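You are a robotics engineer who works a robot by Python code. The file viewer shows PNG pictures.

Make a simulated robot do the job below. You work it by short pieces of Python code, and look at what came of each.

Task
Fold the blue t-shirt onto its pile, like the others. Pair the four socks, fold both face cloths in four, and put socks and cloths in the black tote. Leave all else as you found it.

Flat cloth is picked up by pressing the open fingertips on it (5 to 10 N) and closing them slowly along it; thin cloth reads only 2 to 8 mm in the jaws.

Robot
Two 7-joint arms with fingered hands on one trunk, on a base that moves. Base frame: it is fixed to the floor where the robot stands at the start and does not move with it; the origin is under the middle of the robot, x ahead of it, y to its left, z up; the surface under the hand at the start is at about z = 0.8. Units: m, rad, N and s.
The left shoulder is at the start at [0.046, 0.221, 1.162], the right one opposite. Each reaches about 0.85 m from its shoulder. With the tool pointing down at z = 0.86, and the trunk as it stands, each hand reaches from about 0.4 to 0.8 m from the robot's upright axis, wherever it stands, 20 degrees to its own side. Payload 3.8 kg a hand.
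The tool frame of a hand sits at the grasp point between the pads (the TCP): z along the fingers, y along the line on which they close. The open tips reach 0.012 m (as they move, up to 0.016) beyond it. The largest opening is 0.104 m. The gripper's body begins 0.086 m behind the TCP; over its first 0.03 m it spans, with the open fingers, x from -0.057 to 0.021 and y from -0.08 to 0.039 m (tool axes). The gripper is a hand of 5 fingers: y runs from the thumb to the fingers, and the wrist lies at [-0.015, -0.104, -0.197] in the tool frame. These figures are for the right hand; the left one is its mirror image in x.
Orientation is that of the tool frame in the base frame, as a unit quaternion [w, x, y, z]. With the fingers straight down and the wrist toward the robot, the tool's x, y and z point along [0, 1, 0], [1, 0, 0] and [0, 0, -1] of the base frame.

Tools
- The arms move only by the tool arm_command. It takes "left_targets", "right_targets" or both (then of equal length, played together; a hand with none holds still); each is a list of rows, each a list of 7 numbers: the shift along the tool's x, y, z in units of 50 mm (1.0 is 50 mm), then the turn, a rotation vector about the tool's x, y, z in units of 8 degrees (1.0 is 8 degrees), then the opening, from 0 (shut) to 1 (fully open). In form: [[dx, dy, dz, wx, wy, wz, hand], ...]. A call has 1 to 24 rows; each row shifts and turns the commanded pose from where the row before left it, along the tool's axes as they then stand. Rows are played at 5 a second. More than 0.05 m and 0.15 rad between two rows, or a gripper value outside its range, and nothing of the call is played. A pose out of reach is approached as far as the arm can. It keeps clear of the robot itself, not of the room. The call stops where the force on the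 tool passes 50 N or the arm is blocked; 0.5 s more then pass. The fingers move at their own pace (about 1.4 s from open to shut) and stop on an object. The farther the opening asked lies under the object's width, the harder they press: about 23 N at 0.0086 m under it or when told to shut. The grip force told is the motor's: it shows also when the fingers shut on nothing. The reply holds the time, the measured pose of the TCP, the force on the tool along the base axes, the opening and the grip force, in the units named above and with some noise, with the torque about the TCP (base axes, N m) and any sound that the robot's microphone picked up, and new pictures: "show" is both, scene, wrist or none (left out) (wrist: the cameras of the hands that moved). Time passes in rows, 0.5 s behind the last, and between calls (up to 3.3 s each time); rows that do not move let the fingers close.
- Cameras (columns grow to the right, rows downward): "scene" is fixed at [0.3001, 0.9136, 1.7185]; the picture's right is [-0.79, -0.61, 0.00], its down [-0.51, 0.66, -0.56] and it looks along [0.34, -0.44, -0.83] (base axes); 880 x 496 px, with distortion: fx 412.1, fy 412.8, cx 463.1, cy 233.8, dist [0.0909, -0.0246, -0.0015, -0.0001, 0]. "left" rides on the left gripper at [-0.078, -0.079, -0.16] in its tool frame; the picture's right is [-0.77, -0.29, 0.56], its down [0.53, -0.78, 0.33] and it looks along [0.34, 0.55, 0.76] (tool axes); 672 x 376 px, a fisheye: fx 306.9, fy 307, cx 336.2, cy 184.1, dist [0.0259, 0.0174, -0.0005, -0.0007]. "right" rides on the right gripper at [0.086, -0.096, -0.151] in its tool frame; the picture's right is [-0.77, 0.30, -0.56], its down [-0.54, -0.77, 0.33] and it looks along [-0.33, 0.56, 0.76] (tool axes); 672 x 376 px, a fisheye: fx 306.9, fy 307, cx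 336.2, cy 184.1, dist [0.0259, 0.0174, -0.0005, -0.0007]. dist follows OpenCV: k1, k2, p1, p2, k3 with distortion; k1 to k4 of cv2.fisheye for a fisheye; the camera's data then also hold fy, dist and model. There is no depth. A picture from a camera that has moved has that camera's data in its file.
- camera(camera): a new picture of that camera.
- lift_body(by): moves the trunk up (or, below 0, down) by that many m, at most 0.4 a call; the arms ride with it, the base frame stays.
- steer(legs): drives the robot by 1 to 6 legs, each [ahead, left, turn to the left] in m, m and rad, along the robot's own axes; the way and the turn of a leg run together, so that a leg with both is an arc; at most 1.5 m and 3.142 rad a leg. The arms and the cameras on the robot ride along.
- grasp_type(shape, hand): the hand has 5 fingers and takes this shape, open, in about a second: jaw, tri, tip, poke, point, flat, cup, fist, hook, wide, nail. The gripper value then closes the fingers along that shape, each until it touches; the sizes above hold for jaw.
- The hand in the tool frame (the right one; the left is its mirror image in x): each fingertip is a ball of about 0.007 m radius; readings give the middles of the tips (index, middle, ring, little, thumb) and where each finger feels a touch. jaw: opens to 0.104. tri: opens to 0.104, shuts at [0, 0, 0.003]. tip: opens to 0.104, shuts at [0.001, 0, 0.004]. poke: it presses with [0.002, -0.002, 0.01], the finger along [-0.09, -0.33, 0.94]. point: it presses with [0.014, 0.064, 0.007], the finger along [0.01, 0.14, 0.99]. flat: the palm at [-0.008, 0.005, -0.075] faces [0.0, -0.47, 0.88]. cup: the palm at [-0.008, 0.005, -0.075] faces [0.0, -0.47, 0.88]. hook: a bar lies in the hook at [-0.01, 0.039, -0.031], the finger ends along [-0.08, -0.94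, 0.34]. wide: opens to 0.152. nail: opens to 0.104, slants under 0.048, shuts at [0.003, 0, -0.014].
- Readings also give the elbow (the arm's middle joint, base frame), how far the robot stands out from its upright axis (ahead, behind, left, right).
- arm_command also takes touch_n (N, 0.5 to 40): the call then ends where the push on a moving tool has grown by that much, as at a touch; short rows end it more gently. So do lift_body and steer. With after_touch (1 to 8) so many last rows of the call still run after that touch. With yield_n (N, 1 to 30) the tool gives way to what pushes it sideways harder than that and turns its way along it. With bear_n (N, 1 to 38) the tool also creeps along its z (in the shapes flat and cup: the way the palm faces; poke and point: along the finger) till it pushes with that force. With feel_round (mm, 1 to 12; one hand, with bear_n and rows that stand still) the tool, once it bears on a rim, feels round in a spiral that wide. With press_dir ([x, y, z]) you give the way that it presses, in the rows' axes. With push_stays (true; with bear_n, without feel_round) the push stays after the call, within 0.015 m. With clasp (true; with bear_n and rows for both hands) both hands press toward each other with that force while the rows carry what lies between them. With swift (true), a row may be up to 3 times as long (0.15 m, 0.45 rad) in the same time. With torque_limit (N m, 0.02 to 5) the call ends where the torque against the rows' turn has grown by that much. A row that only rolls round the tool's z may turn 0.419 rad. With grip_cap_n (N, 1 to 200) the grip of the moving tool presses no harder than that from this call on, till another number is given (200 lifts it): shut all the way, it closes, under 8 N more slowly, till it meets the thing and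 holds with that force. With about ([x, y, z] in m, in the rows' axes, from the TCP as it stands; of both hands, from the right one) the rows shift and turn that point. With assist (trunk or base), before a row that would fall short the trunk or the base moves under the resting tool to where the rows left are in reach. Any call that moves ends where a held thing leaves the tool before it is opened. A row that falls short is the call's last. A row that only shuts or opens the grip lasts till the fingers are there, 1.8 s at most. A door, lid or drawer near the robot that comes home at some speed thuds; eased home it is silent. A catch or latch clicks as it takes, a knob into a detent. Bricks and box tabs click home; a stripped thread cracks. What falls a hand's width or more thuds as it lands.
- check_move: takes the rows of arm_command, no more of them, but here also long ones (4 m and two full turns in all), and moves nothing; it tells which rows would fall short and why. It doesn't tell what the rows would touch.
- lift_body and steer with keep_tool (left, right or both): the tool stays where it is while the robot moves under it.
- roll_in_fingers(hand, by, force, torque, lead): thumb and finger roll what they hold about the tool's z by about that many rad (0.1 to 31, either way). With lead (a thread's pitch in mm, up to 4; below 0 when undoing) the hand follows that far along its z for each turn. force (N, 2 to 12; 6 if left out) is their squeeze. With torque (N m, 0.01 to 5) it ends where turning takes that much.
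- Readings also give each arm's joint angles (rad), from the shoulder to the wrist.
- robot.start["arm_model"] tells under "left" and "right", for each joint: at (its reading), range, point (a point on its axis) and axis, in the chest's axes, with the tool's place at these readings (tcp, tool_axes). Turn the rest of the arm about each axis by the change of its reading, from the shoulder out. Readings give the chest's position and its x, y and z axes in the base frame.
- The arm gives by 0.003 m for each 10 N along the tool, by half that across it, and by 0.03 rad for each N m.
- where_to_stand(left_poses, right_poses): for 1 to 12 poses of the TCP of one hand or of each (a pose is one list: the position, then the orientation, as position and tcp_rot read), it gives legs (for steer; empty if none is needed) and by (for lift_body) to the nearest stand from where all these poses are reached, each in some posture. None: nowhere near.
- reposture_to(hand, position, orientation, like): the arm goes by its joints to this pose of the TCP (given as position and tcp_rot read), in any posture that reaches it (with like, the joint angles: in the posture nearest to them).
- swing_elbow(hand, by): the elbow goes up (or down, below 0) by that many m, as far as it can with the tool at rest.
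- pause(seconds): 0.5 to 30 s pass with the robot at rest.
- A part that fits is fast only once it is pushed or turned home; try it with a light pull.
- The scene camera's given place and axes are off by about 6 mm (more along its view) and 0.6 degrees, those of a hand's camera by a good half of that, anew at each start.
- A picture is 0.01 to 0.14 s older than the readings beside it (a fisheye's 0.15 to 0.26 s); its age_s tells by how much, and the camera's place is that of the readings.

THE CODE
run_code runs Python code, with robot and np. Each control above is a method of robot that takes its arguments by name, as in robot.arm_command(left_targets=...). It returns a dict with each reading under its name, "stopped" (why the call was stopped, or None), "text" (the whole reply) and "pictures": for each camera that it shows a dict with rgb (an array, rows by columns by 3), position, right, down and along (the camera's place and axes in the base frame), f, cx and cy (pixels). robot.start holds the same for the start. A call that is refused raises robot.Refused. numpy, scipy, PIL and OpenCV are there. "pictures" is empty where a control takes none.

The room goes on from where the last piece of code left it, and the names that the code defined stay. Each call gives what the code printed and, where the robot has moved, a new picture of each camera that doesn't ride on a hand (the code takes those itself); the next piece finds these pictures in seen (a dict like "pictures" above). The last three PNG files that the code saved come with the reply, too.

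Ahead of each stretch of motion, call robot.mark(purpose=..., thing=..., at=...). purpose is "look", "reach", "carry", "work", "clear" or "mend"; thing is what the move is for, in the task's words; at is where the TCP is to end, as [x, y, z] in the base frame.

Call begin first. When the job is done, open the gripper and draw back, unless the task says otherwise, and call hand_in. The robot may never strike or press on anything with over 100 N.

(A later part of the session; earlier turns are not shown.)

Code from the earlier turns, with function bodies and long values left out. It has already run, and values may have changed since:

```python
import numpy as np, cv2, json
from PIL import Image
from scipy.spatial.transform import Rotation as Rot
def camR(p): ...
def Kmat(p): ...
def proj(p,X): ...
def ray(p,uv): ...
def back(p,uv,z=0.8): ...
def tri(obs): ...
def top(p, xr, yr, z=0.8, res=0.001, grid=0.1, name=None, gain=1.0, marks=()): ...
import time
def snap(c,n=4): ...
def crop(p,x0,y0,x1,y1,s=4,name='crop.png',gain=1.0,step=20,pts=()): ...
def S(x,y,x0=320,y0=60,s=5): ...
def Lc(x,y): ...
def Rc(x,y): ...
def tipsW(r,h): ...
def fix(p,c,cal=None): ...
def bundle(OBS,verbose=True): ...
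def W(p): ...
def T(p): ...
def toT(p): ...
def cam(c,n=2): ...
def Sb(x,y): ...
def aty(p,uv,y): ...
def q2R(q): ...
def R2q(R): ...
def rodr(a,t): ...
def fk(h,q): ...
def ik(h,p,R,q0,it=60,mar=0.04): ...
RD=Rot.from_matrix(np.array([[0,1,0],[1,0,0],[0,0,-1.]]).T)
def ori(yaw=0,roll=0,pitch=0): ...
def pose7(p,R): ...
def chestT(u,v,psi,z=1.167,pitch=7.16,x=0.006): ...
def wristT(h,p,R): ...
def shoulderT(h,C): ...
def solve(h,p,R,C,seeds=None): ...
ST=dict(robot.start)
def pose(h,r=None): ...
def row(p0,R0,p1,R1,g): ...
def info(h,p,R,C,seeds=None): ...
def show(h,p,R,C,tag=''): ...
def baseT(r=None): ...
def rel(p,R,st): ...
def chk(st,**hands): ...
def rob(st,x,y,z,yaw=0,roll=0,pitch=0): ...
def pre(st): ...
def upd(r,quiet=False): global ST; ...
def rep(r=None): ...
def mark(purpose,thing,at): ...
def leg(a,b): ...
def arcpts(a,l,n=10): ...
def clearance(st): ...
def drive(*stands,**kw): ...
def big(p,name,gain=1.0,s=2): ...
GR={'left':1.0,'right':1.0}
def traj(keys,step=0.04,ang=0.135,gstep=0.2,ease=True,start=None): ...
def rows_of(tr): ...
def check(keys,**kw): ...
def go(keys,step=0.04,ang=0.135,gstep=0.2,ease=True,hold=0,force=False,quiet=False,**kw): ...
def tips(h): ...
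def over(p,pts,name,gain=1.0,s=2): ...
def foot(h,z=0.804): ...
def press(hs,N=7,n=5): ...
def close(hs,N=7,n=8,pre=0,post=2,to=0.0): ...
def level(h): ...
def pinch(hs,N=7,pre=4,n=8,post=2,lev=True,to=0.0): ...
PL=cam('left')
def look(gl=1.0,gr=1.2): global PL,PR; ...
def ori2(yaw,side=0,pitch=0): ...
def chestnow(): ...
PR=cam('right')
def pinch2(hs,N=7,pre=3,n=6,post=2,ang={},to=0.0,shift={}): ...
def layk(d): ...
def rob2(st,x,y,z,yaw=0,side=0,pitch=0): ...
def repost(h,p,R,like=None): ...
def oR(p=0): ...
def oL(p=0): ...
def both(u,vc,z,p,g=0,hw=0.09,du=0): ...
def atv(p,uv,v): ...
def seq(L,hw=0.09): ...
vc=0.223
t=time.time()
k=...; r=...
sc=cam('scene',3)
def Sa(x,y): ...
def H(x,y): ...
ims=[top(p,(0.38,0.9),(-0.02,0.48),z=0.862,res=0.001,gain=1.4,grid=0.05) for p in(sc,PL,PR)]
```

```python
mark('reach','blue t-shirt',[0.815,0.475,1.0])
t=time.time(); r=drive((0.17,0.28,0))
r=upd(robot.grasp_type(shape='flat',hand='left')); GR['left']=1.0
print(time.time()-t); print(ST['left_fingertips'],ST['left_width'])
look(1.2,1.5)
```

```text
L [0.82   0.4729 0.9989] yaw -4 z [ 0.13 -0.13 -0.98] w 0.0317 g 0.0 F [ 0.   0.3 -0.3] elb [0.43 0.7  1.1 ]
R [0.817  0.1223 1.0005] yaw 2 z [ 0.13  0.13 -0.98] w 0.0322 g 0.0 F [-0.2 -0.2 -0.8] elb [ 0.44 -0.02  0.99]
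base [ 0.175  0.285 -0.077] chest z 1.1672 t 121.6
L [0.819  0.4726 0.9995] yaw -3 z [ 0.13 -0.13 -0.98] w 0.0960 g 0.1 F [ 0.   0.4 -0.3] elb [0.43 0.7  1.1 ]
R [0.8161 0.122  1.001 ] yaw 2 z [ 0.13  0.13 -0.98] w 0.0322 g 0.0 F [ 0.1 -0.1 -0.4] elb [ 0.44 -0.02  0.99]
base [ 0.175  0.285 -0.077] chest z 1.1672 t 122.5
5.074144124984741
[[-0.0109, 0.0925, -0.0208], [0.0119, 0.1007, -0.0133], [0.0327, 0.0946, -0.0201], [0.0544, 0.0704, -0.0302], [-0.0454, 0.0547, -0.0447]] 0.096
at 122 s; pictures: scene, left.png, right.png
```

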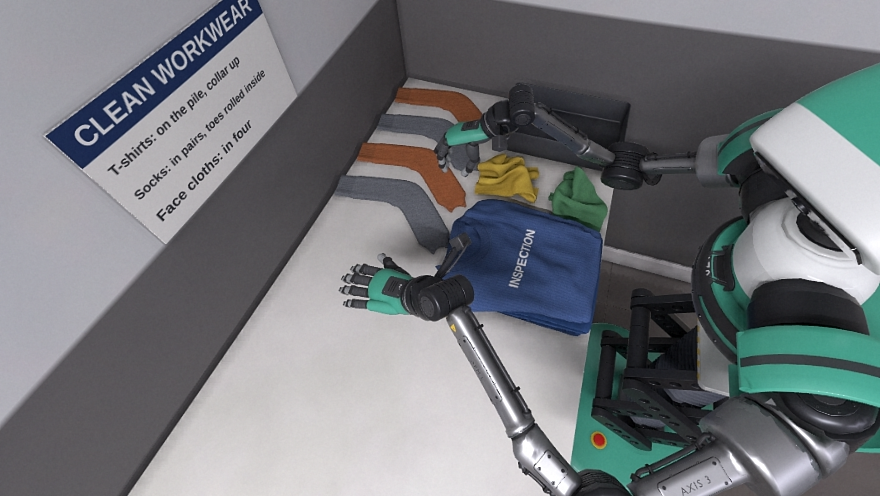

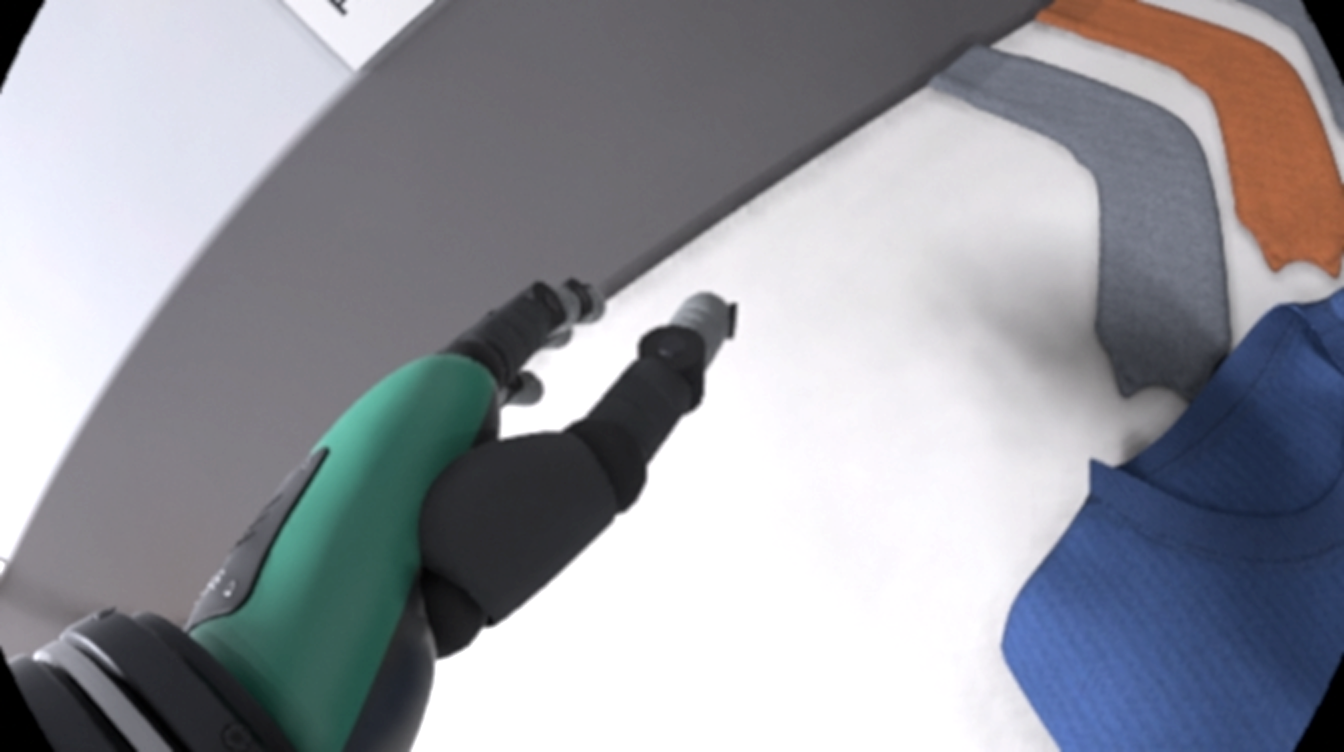

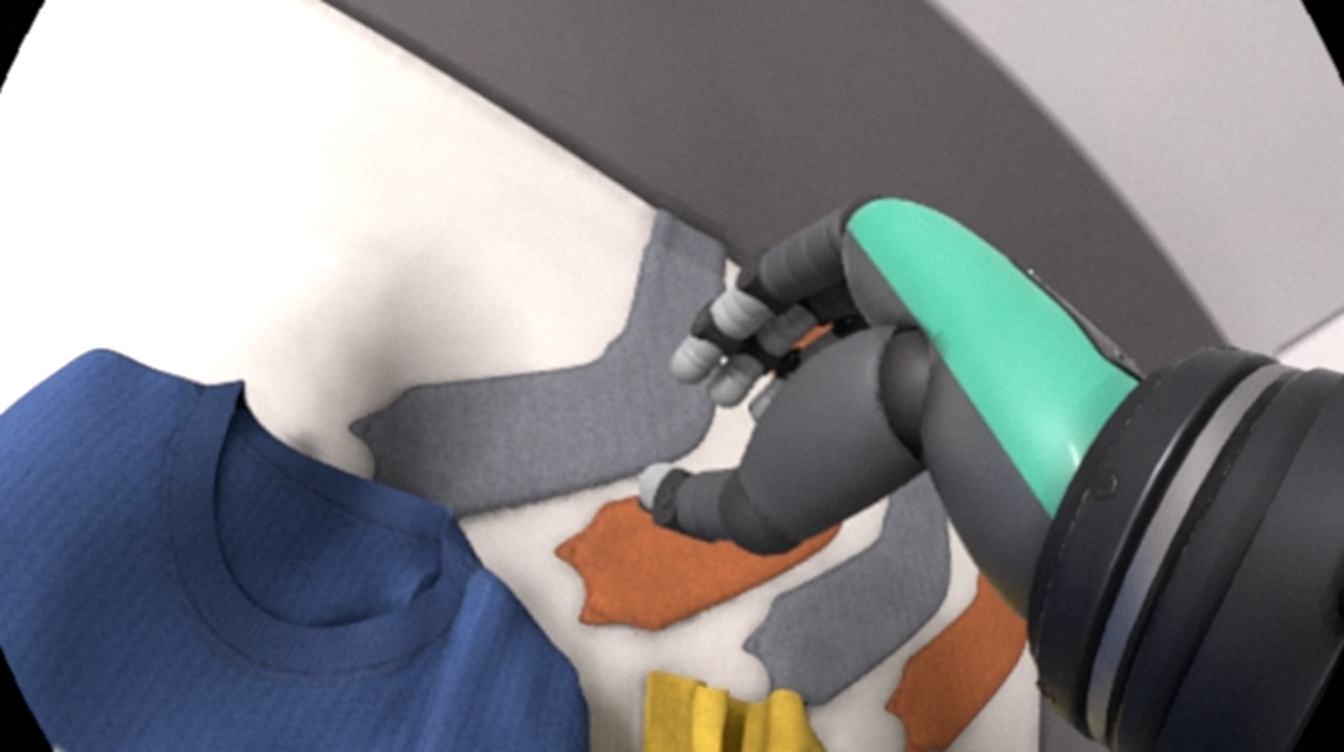

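```python
MID={'left':np.array([0.0119,0.1007,-0.0133]),'right':np.array([-0.0119,0.1007,-0.0133])}
def flat(h,tip,yaw,pitch=28,side=0,g=1.0):
    R=Rot.from_euler('z',yaw,degrees=True)*Rot.from_euler('x',side,degrees=True)*Rot.from_euler('y',-pitch,degrees=True)*RD
    return np.array(tip,float)-R.apply(MID[h]),R,g
kL=[flat('left',[0.80,0.46,0.93],-40,15),flat('left',[0.735,0.43,0.851],-68,20)]
kR=[([0.74,0.06,0.94],ori2(0,9,2),0.5),([0.715,0.046,0.855],ori2(0,10,2),0.5)]
print(check(dict(left=kL+[flat('left',[0.735,0.325,0.851],-68,20)],right=kR+[([0.715,0.072,0.855],ori2(0,10,2),0.5)])))
mark('reach','blue t-shirt',kL[-1][0])
r=go(dict(left=kL,right=kR),step=0.04)
look(1.3,1.5); print(tips('left').round(3))
```

```text
(13, 'every row is in reach')
   left joints allow a turn about the tool's z of : [2.094, -0.524]
   right joints allow a turn about the tool's z of : [1.92, -3.316]
L [0.6899 0.5093 0.8042] yaw -68 z [ 0.12 -0.32 -0.94] w 0.0000 g 0.1 F [-1.  -0.3  0.8] elb [0.33 0.75 1.04]
R [0.7145 0.046  0.8549] yaw -0 z [ 0.03  0.17 -0.98] w 0.0510 g 0.1 F [-0.  -0.1 -0.3] elb [ 0.31 -0.07  0.92]
base [ 0.175  0.285 -0.077] chest z 1.1672 t 125.0
[[0.709 0.43  0.86 ]
 [0.735 0.427 0.858]
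 [0.751 0.443 0.86 ]
 [0.764 0.476 0.863]
 [0.667 0.459 0.868]]
at 125 s; pictures: scene, left.png, right.png
```

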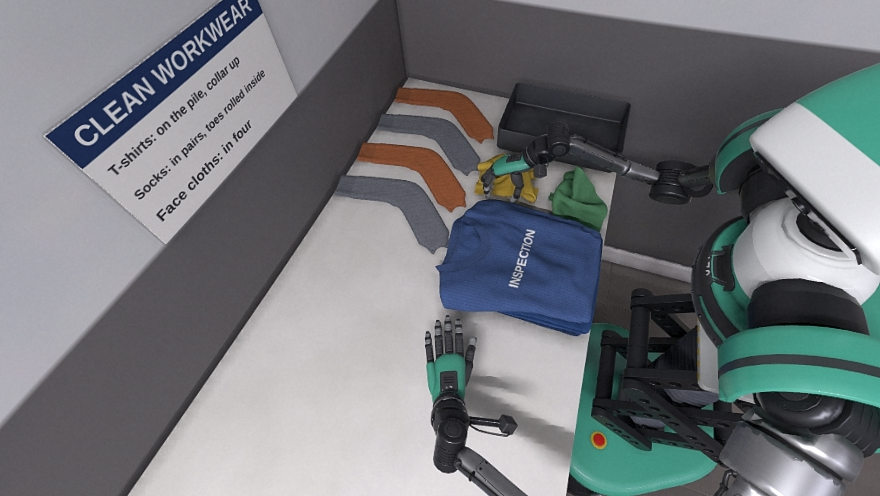

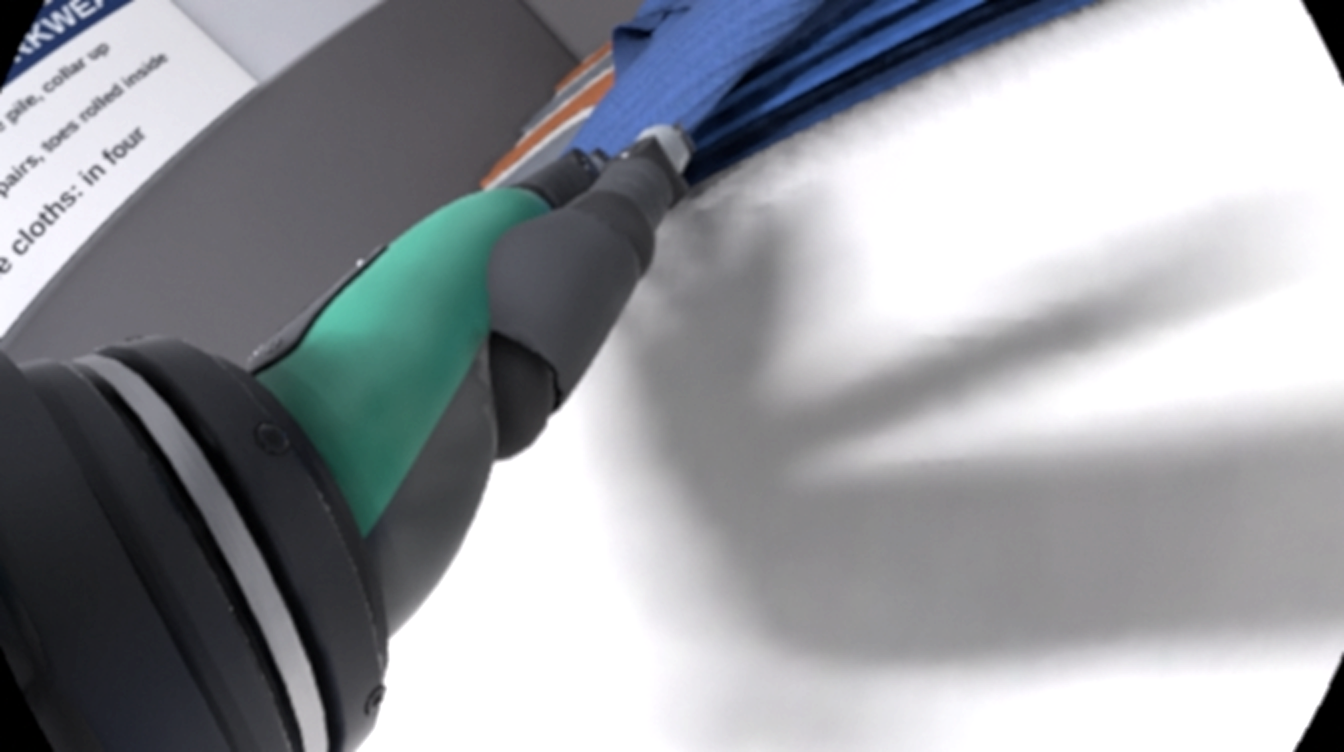

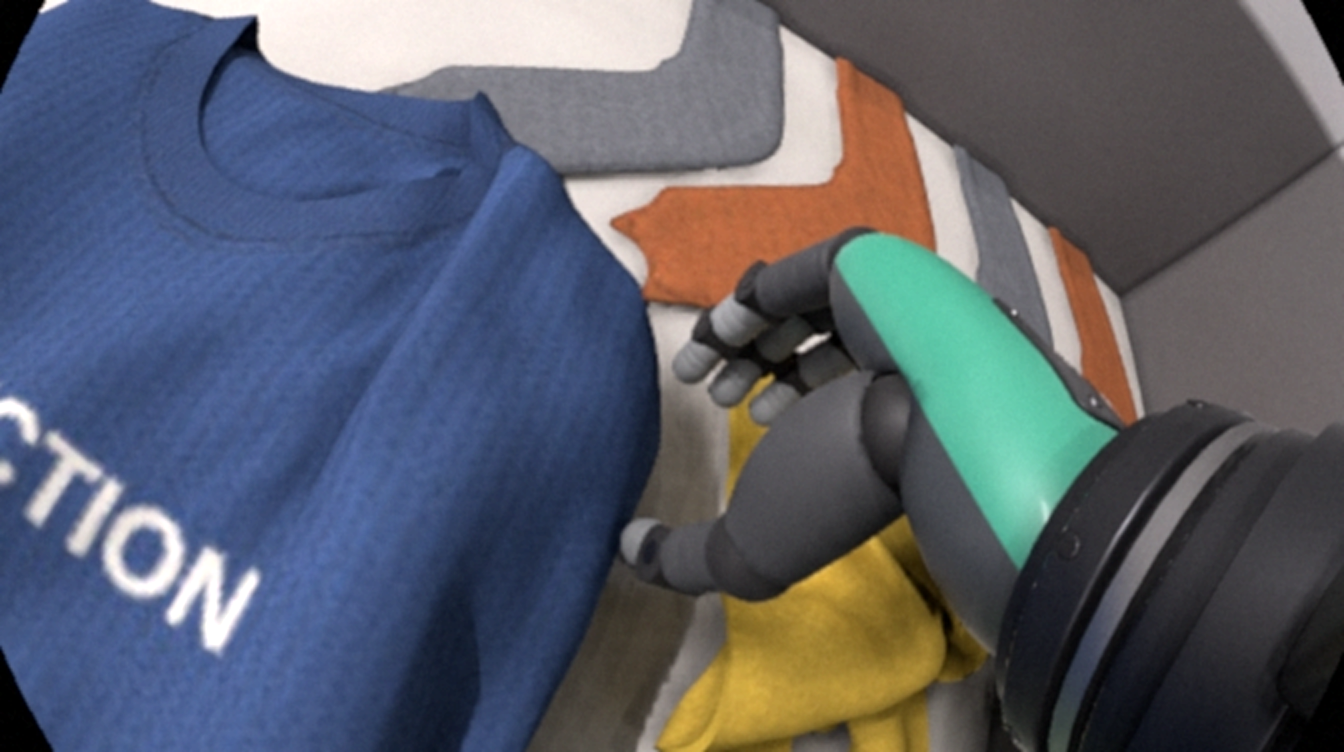

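```python
print(ST['left_fingertips'])
MID['left']=np.array(ST['left_fingertips'][1]); MID['right']=MID['left']*[-1,1,1]
kL=[flat('left',[0.737,0.405,0.838],-70,20),flat('left',[0.737,0.378,0.839],-72,20),flat('left',[0.737,0.358,0.849],-72,20),flat('left',[0.737,0.322,0.851],-72,20)]
kR=[([0.715,v,0.853],ori2(0,10,2),0.5) for v in(0.058,0.066,0.072,0.076)]
mark('work','blue t-shirt',kL[-1][0])
t=time.time(); r=go(dict(left=kL,right=kR),step=0.012); print(time.time()-t)
look(1.3,1.5); sc=cam('scene',3); crop(sc,400,140,660,360,5,'a.png',1.5);
```

```text
[[-0.0122, 0.0951, -0.0246], [0.0107, 0.1061, -0.0191], [0.0316, 0.0978, -0.024], [0.0559, 0.0747, -0.0353], [-0.04, 0.0574, -0.0472]]
   left joints allow a turn about the tool's z of : [2.269, -0.349]
   right joints allow a turn about the tool's z of : [1.745, -3.316]
L [0.6984 0.4066 0.7975] yaw -72 z [ 0.11 -0.33 -0.94] w 0.0000 g 0.1 F [-1.1  0.9  2.3] elb [0.37 0.71 1.02]
R [0.7153 0.0736 0.8539] yaw 0 z [ 0.04  0.17 -0.98] w 0.0517 g 0.1 F [-0.5 -4.4  1.1] elb [ 0.31 -0.06  0.91]
base [ 0.175  0.285 -0.077] chest z 1.1669 t 127.7
58.95279574394226
at 128 s; pictures: scene, left.png, right.png, a.png
```

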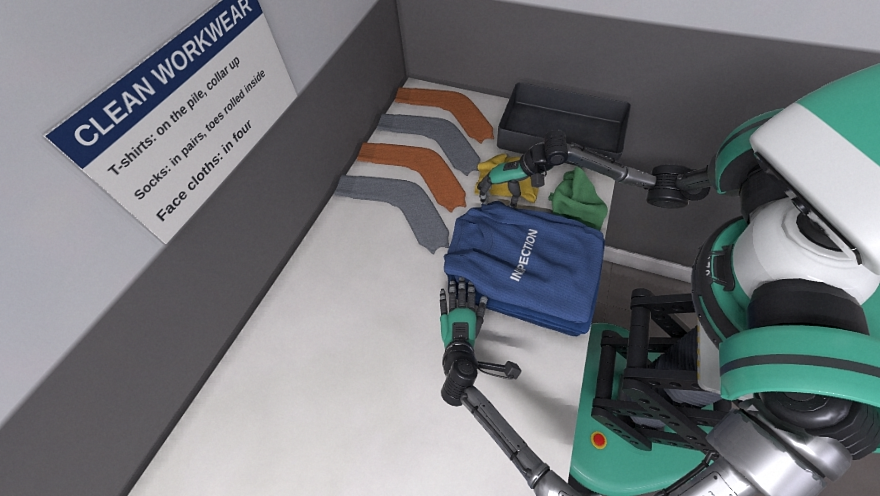

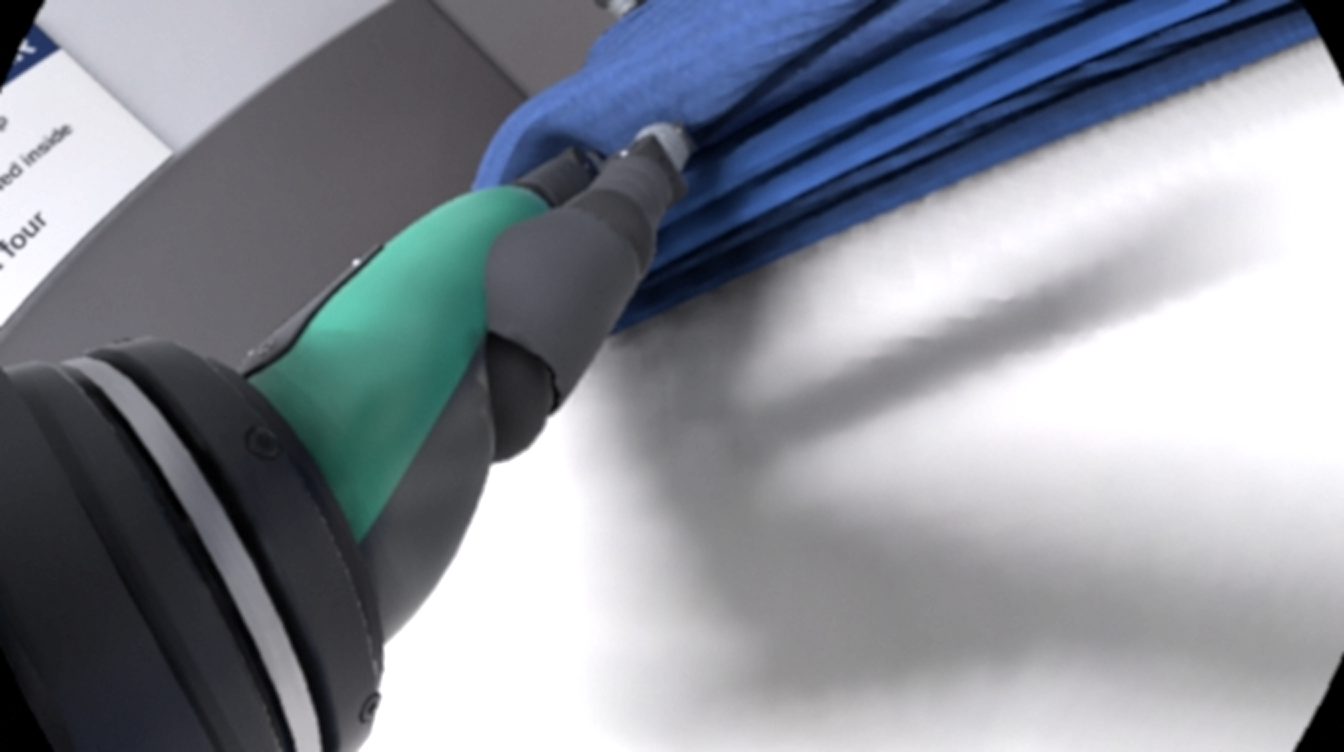

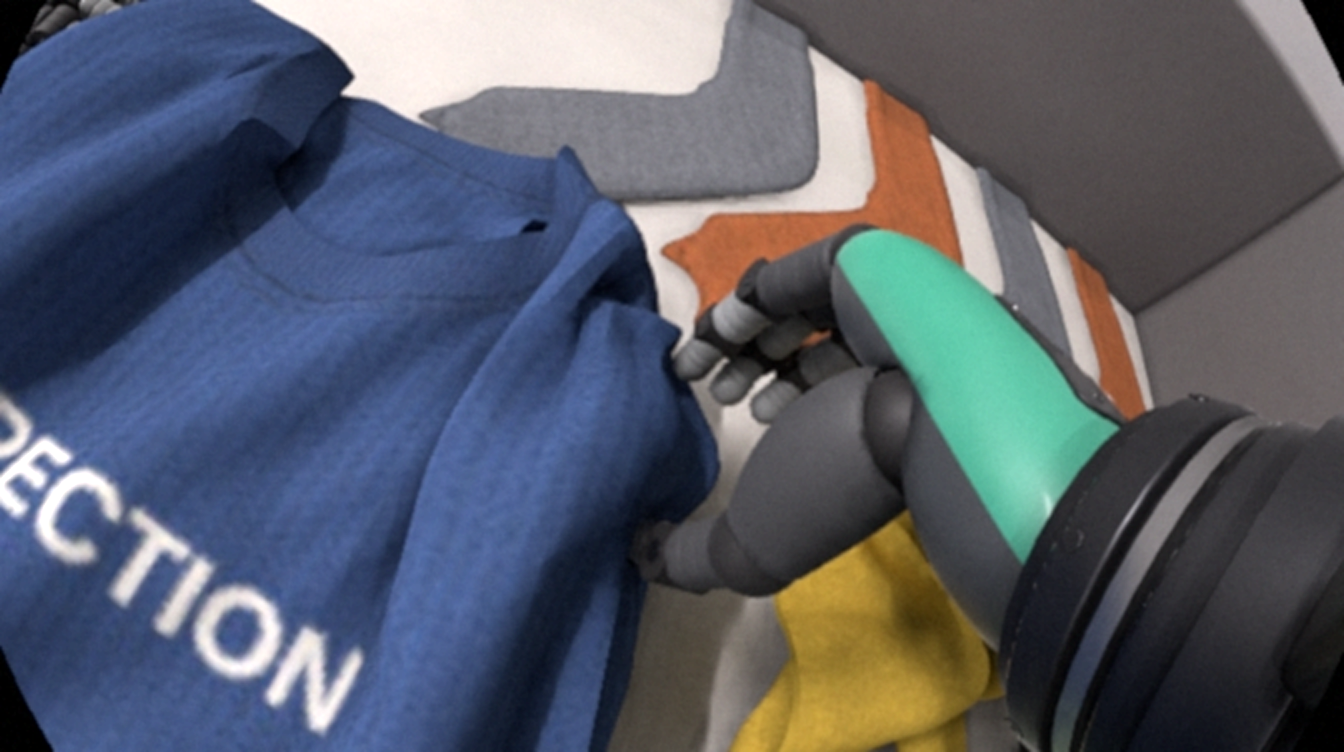

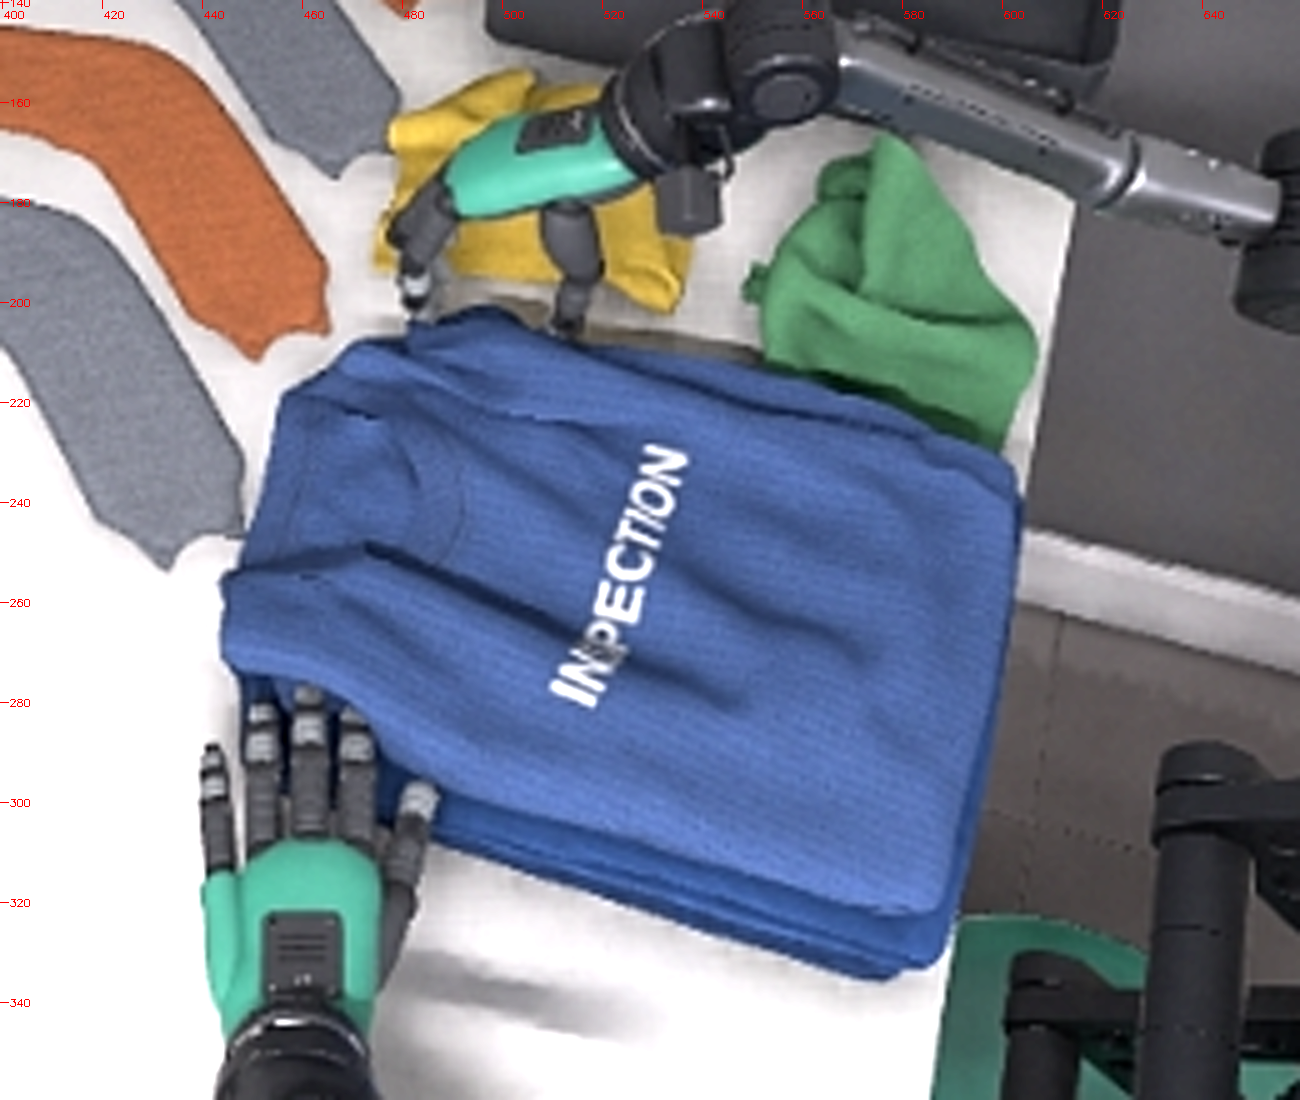

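```python
kL=[flat('left',[0.737,0.35,0.856],-72,20),flat('left',[0.737,0.385,0.865],-72,20),flat('left',[0.73,0.40,0.93],-68,22)]
kR=[([0.715,0.062,0.856],ori2(0,10,2),0.5),([0.715,0.05,0.875],ori2(0,10,2),0.5),([0.715,0.05,0.95],ori2(0,10,2),0.5)]
mark('clear','blue t-shirt',kL[-1][0])
t=time.time(); r=go(dict(left=kL,right=kR),step=0.02); print(time.time()-t)
look(1.3,1.5); sc=cam('scene',3); crop(sc,400,140,660,360,5,'a.png',1.5);
```

```text
left joints allow a turn about the tool's z of : [2.269, -0.524]
   right joints allow a turn about the tool's z of : [0.873, -3.316]
L [0.6865 0.4808 0.8715] yaw -68 z [ 0.14 -0.34 -0.93] w 0.0000 g 0.1 F [-1.3 -0.5  0.7] elb [0.33 0.76 1.07]
R [0.7151 0.0523 0.9492] yaw -0 z [ 0.04  0.17 -0.98] w 0.0514 g 0.0 F [-0.3  0.  -0.5] elb [ 0.35 -0.08  0.94]
base [ 0.175  0.285 -0.077] chest z 1.1675 t 130.2
27.421839714050293
at 130 s; pictures: scene, left.png, right.png, a.png
```

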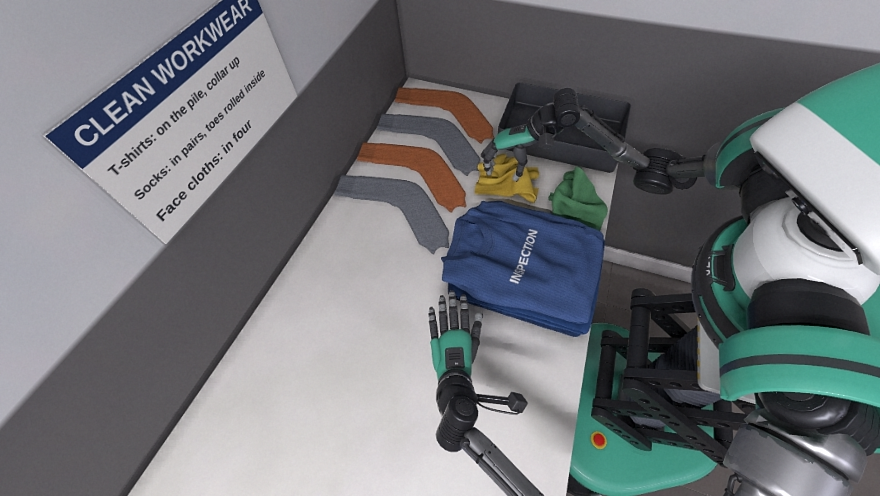

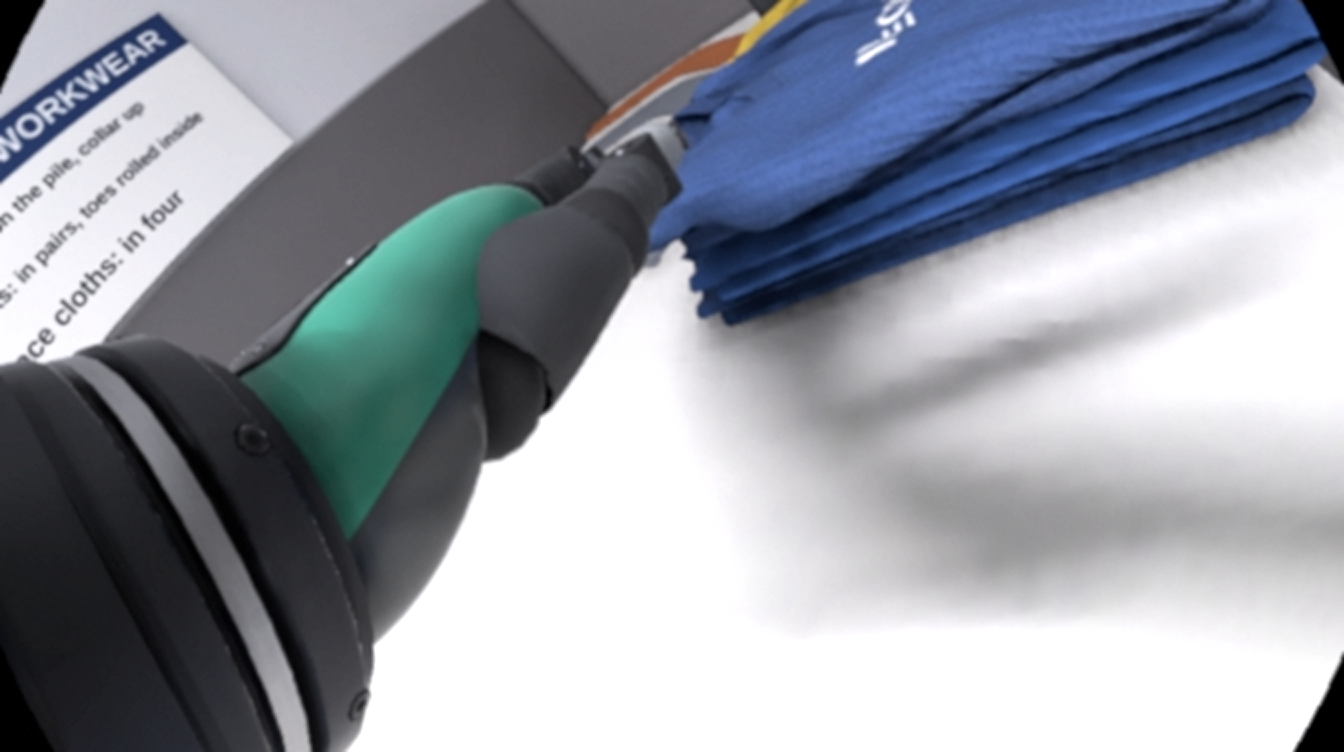

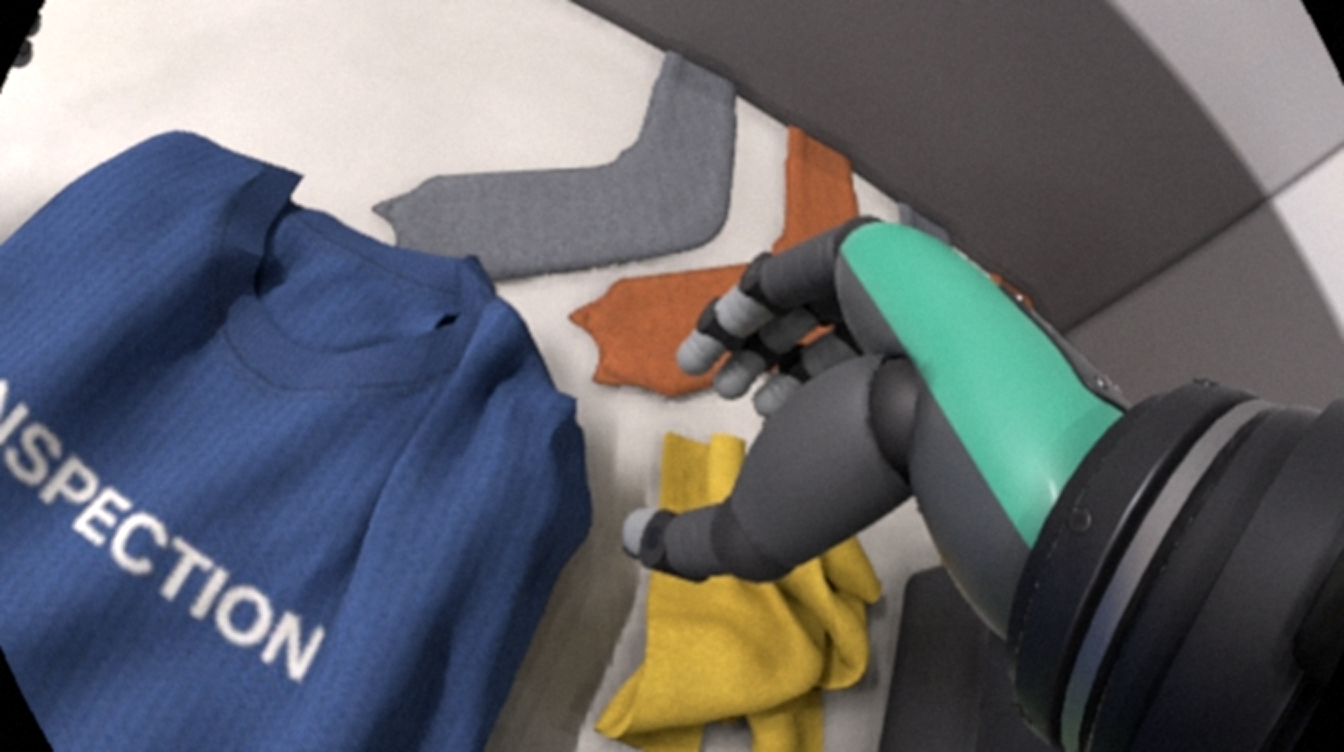

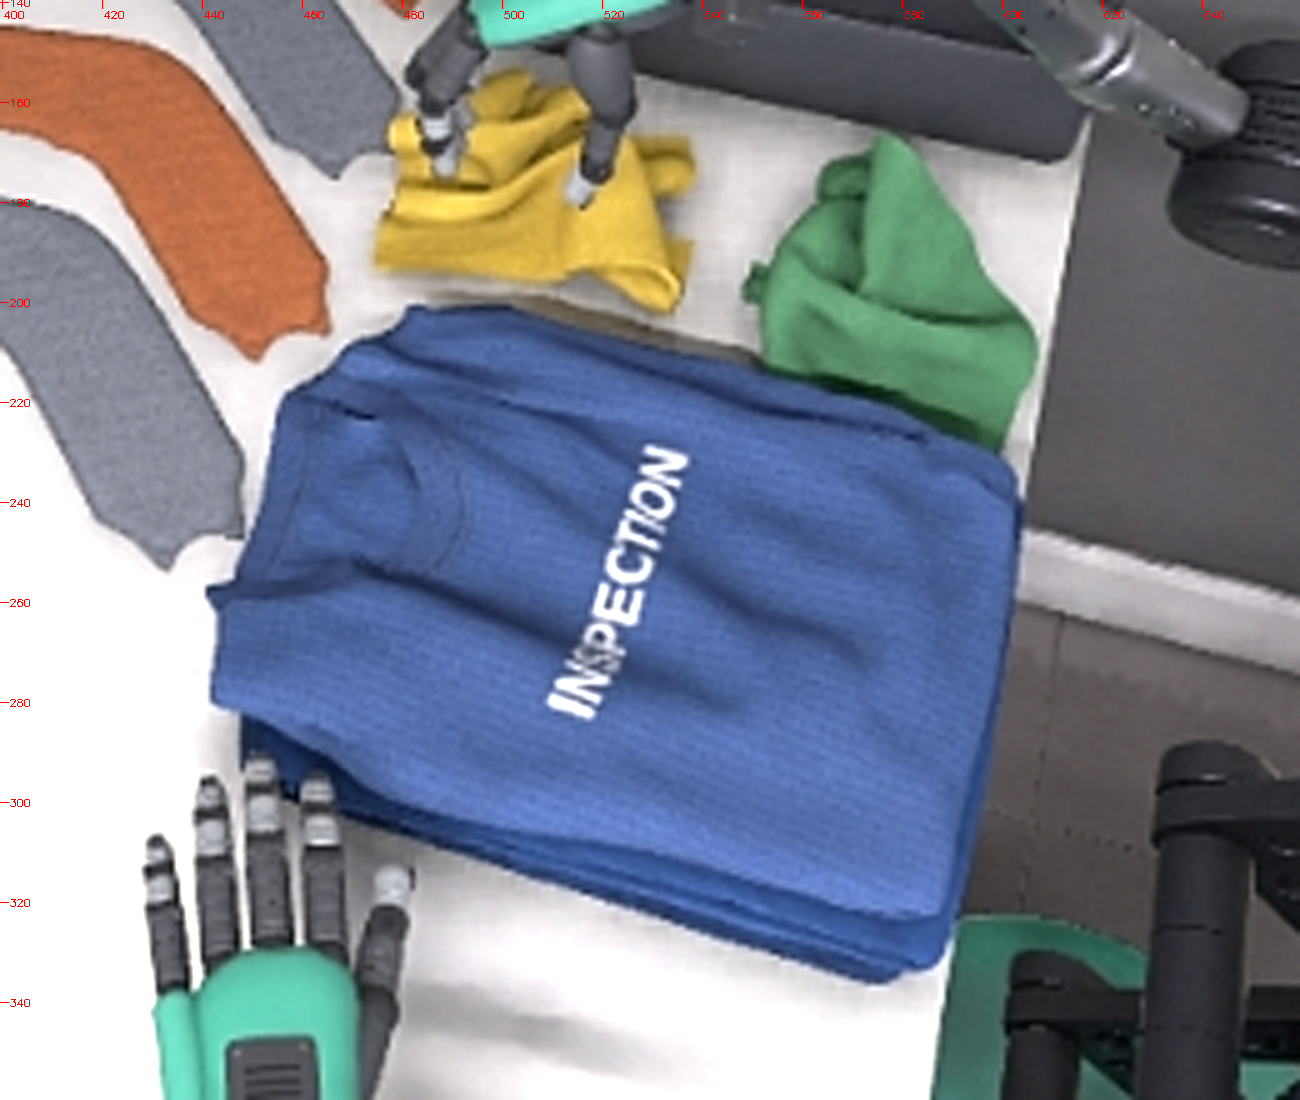

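```python
for n,o in dict(neckL=[(sc,Sa(207,592)),(PR,H(302,177))],neckR=[(sc,Sa(283,398)),(PR,H(473,256))],shL=[(sc,Sa(212,700)),(PR,H(178,131))],N=[(sc,Sa(668,452)),(PR,H(313,655))],shR=[(sc,Sa(410,308)),(PR,H(574,397))]).items():
    X,e=tri(o); print(n,X.round(3),np.round(e,1))
kL=[flat('left',[0.75,0.30,0.935],-62,26),flat('left',[0.755,0.215,0.915],-60,28),flat('left',[0.755,0.218,0.872],-60,28)]
mark('work','blue t-shirt',kL[-1][0])
t=time.time(); r=go(dict(left=kL),step=0.03,quiet=True)
r=press(['left'],5,7); print(time.time()-t); print(tips('left').round(3))
sc=cam('scene',2); crop(sc,400,140,660,360,5,'a.png',1.5); PR=cam('right'); big(PR,'right.png',1.5)
```

```text
neckL [0.807 0.277 0.843] [0. 0.]
neckR [0.805 0.163 0.859] [0.2 0.4]
shL [0.779 0.344 0.864] [0.2 0.4]
N [0.607 0.135 0.858] [0.4 1.3]
shR [0.76  0.084 0.858] [0.1 0.4]
   left_mean force : [-0.81, -0.76, 1.89]
   right_mean force : [-0.07, -0.33, -0.43]
   left joints allow a turn about the tool's z of : [2.793, 0.0]
L [0.7027 0.287  0.7994] yaw -60 z [ 0.23 -0.41 -0.88] w 0.0000 g 0.1 F [-1.2 -0.2  2.6] elb [0.4  0.68 1.01]
R [0.7149 0.0524 0.949 ] yaw -0 z [ 0.04  0.17 -0.98] w 0.0514 g 0.1 F [ 0.1 -0.1 -0.4] elb [ 0.35 -0.08  0.94]
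base [ 0.175  0.285 -0.077] chest z 1.1671 t 135.1
56.87664270401001
[[0.729 0.217 0.865]
 [0.755 0.219 0.867]
 [0.768 0.237 0.866]
 [0.776 0.272 0.865]
 [0.682 0.243 0.867]]
at 135 s; pictures: scene, a.png, right.png
```

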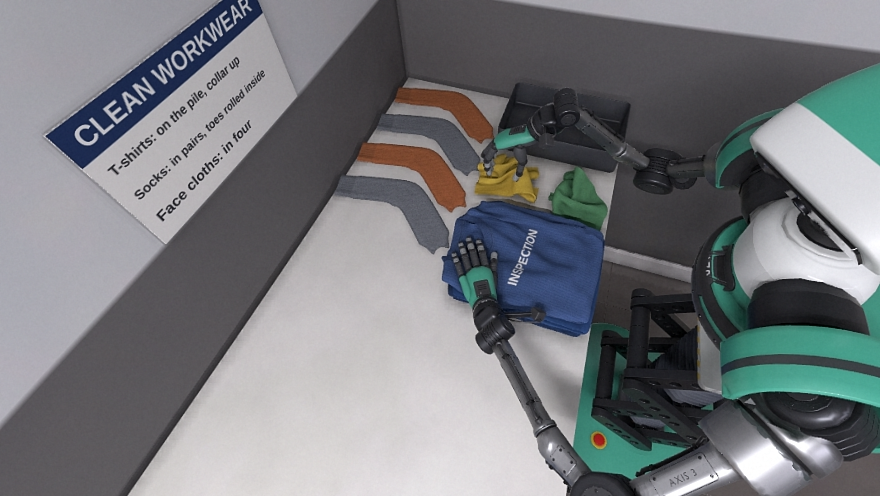

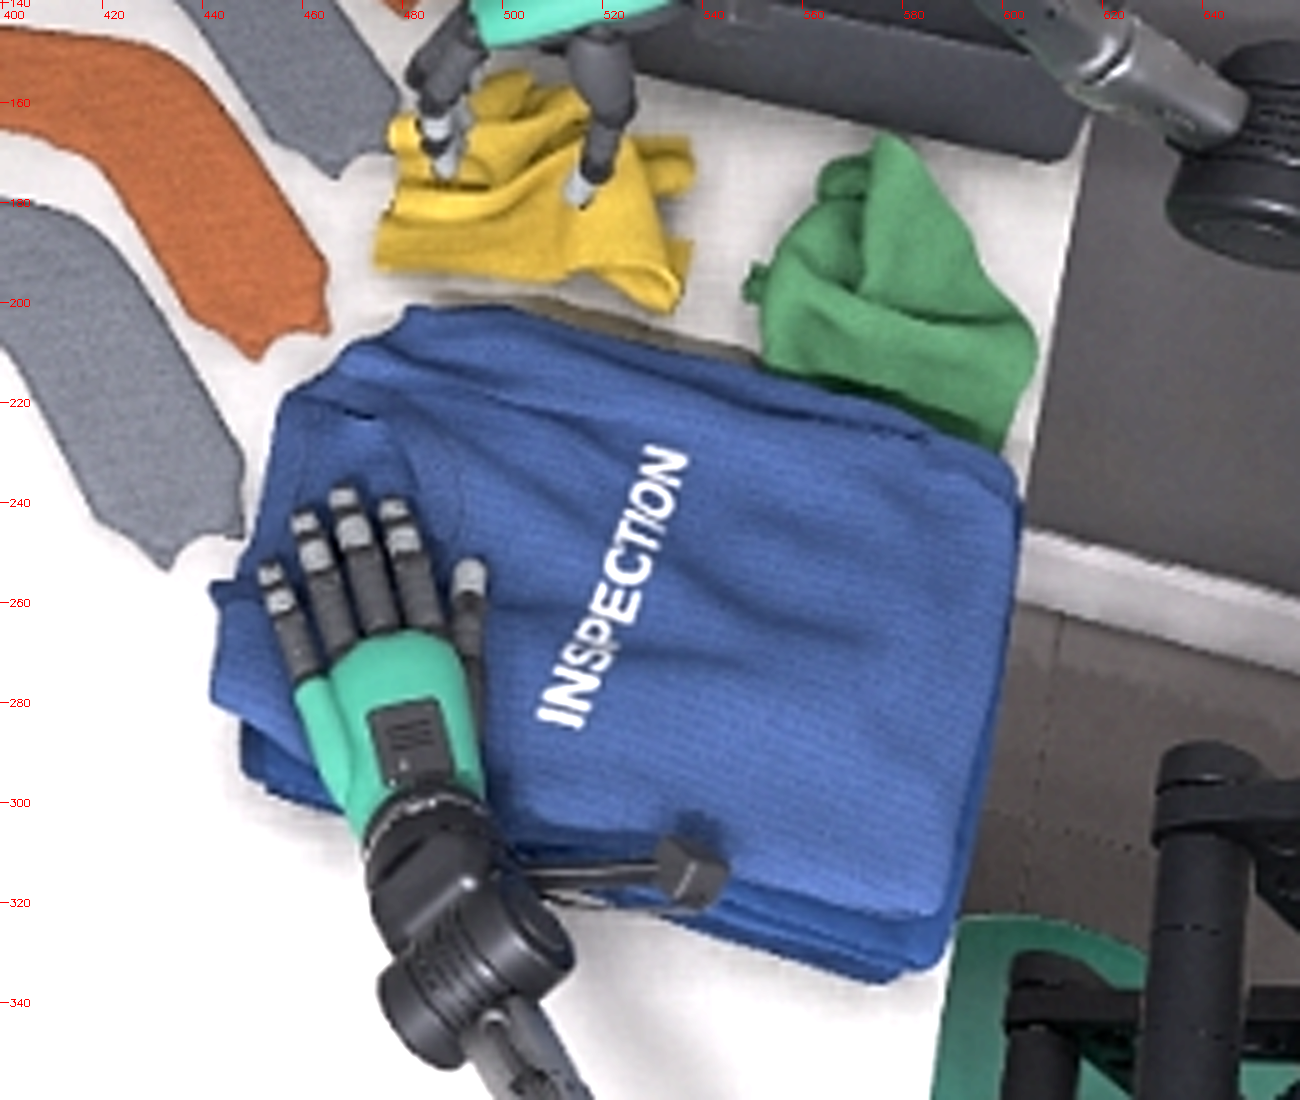

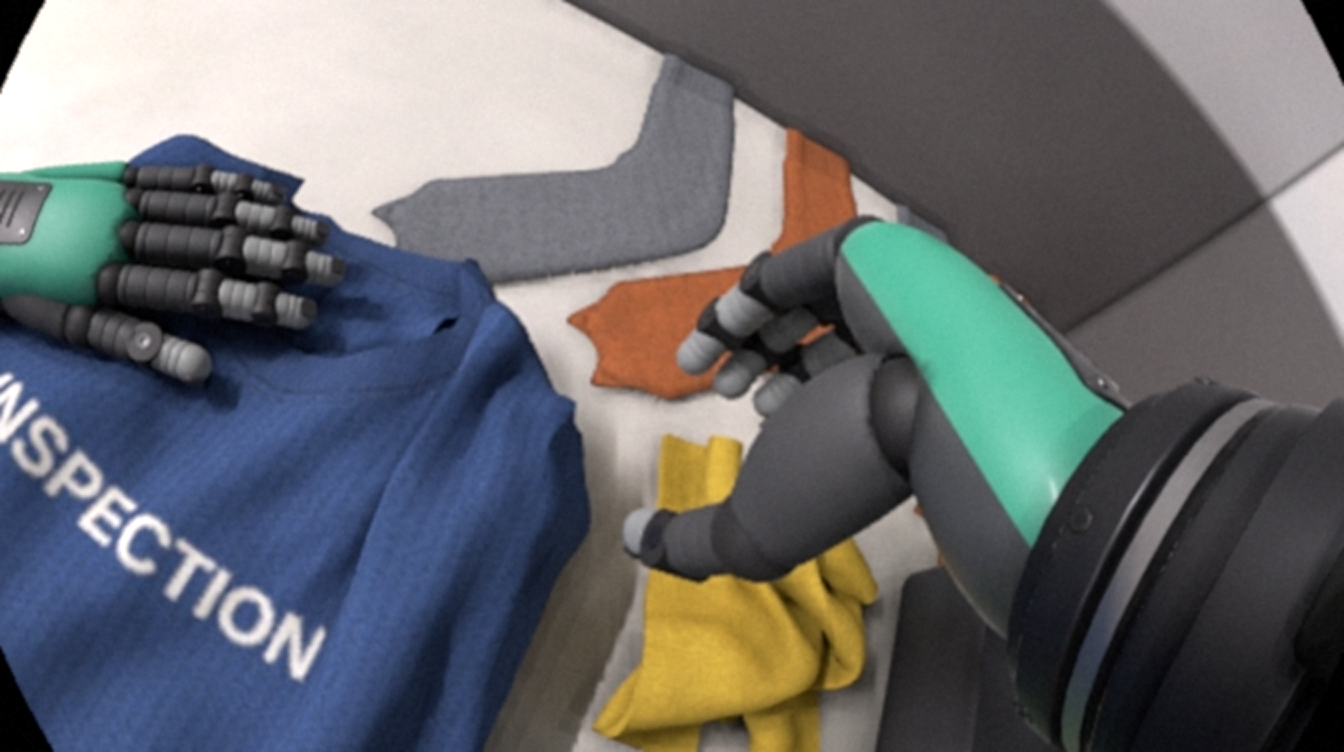

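```python
mark('clear','blue t-shirt',[0.76,0.27,0.93])
t=time.time()
r=go(dict(left=[flat('left',[0.757,0.228,0.885],-60,27),flat('left',[0.82,0.21,0.99],-50,12)]),step=0.035,quiet=True)
r=upd(robot.grasp_type(shape='jaw',hand='left'),quiet=True); GR['left']=1.0
G1=np.array([0.866,0.1956,0.82]); G2=G1+[-0.001,-0.288,0]
mark('reach','grey socks',G1)
k=dict(left=[(G1+[-0.02,0.02,0.105],ori2(-45,0,3),0.6),(G1+[0,0,0.06],ori2(-43,0,2),0.45)],right=[(G2+[-0.05,0.05,0.12],ori2(-28,3,2),0.45),(G2+[0,0,0.06],ori2(-43,0,1),0.45)])
r=go(k,step=0.04); print(time.time()-t)
PL=cam('left'); PR=cam('right'); over(PL,foot('left'),'left.png',1.2); over(PR,foot('right'),'right.png',1.4)
```

```text
left joints allow a turn about the tool's z of : [0.0, 0.0]
   right joints allow a turn about the tool's z of : [0.698, -1.396]
L [0.866  0.1963 0.8798] yaw -43 z [ 0.03 -0.02 -1.  ] w 0.0450 g 0.2 F [-0.8  0.3  0.6] elb [0.49 0.4  1.12]
R [ 0.8639 -0.0917  0.8796] yaw -43 z [ 0.01 -0.01 -1.  ] w 0.0467 g 0.1 F [-0.5  0.4 -0.4] elb [ 0.45 -0.03  1.01]
base [ 0.175  0.285 -0.077] chest z 1.1676 t 139.9
20.430206775665283
at 140 s; pictures: scene, left.png, right.png
```

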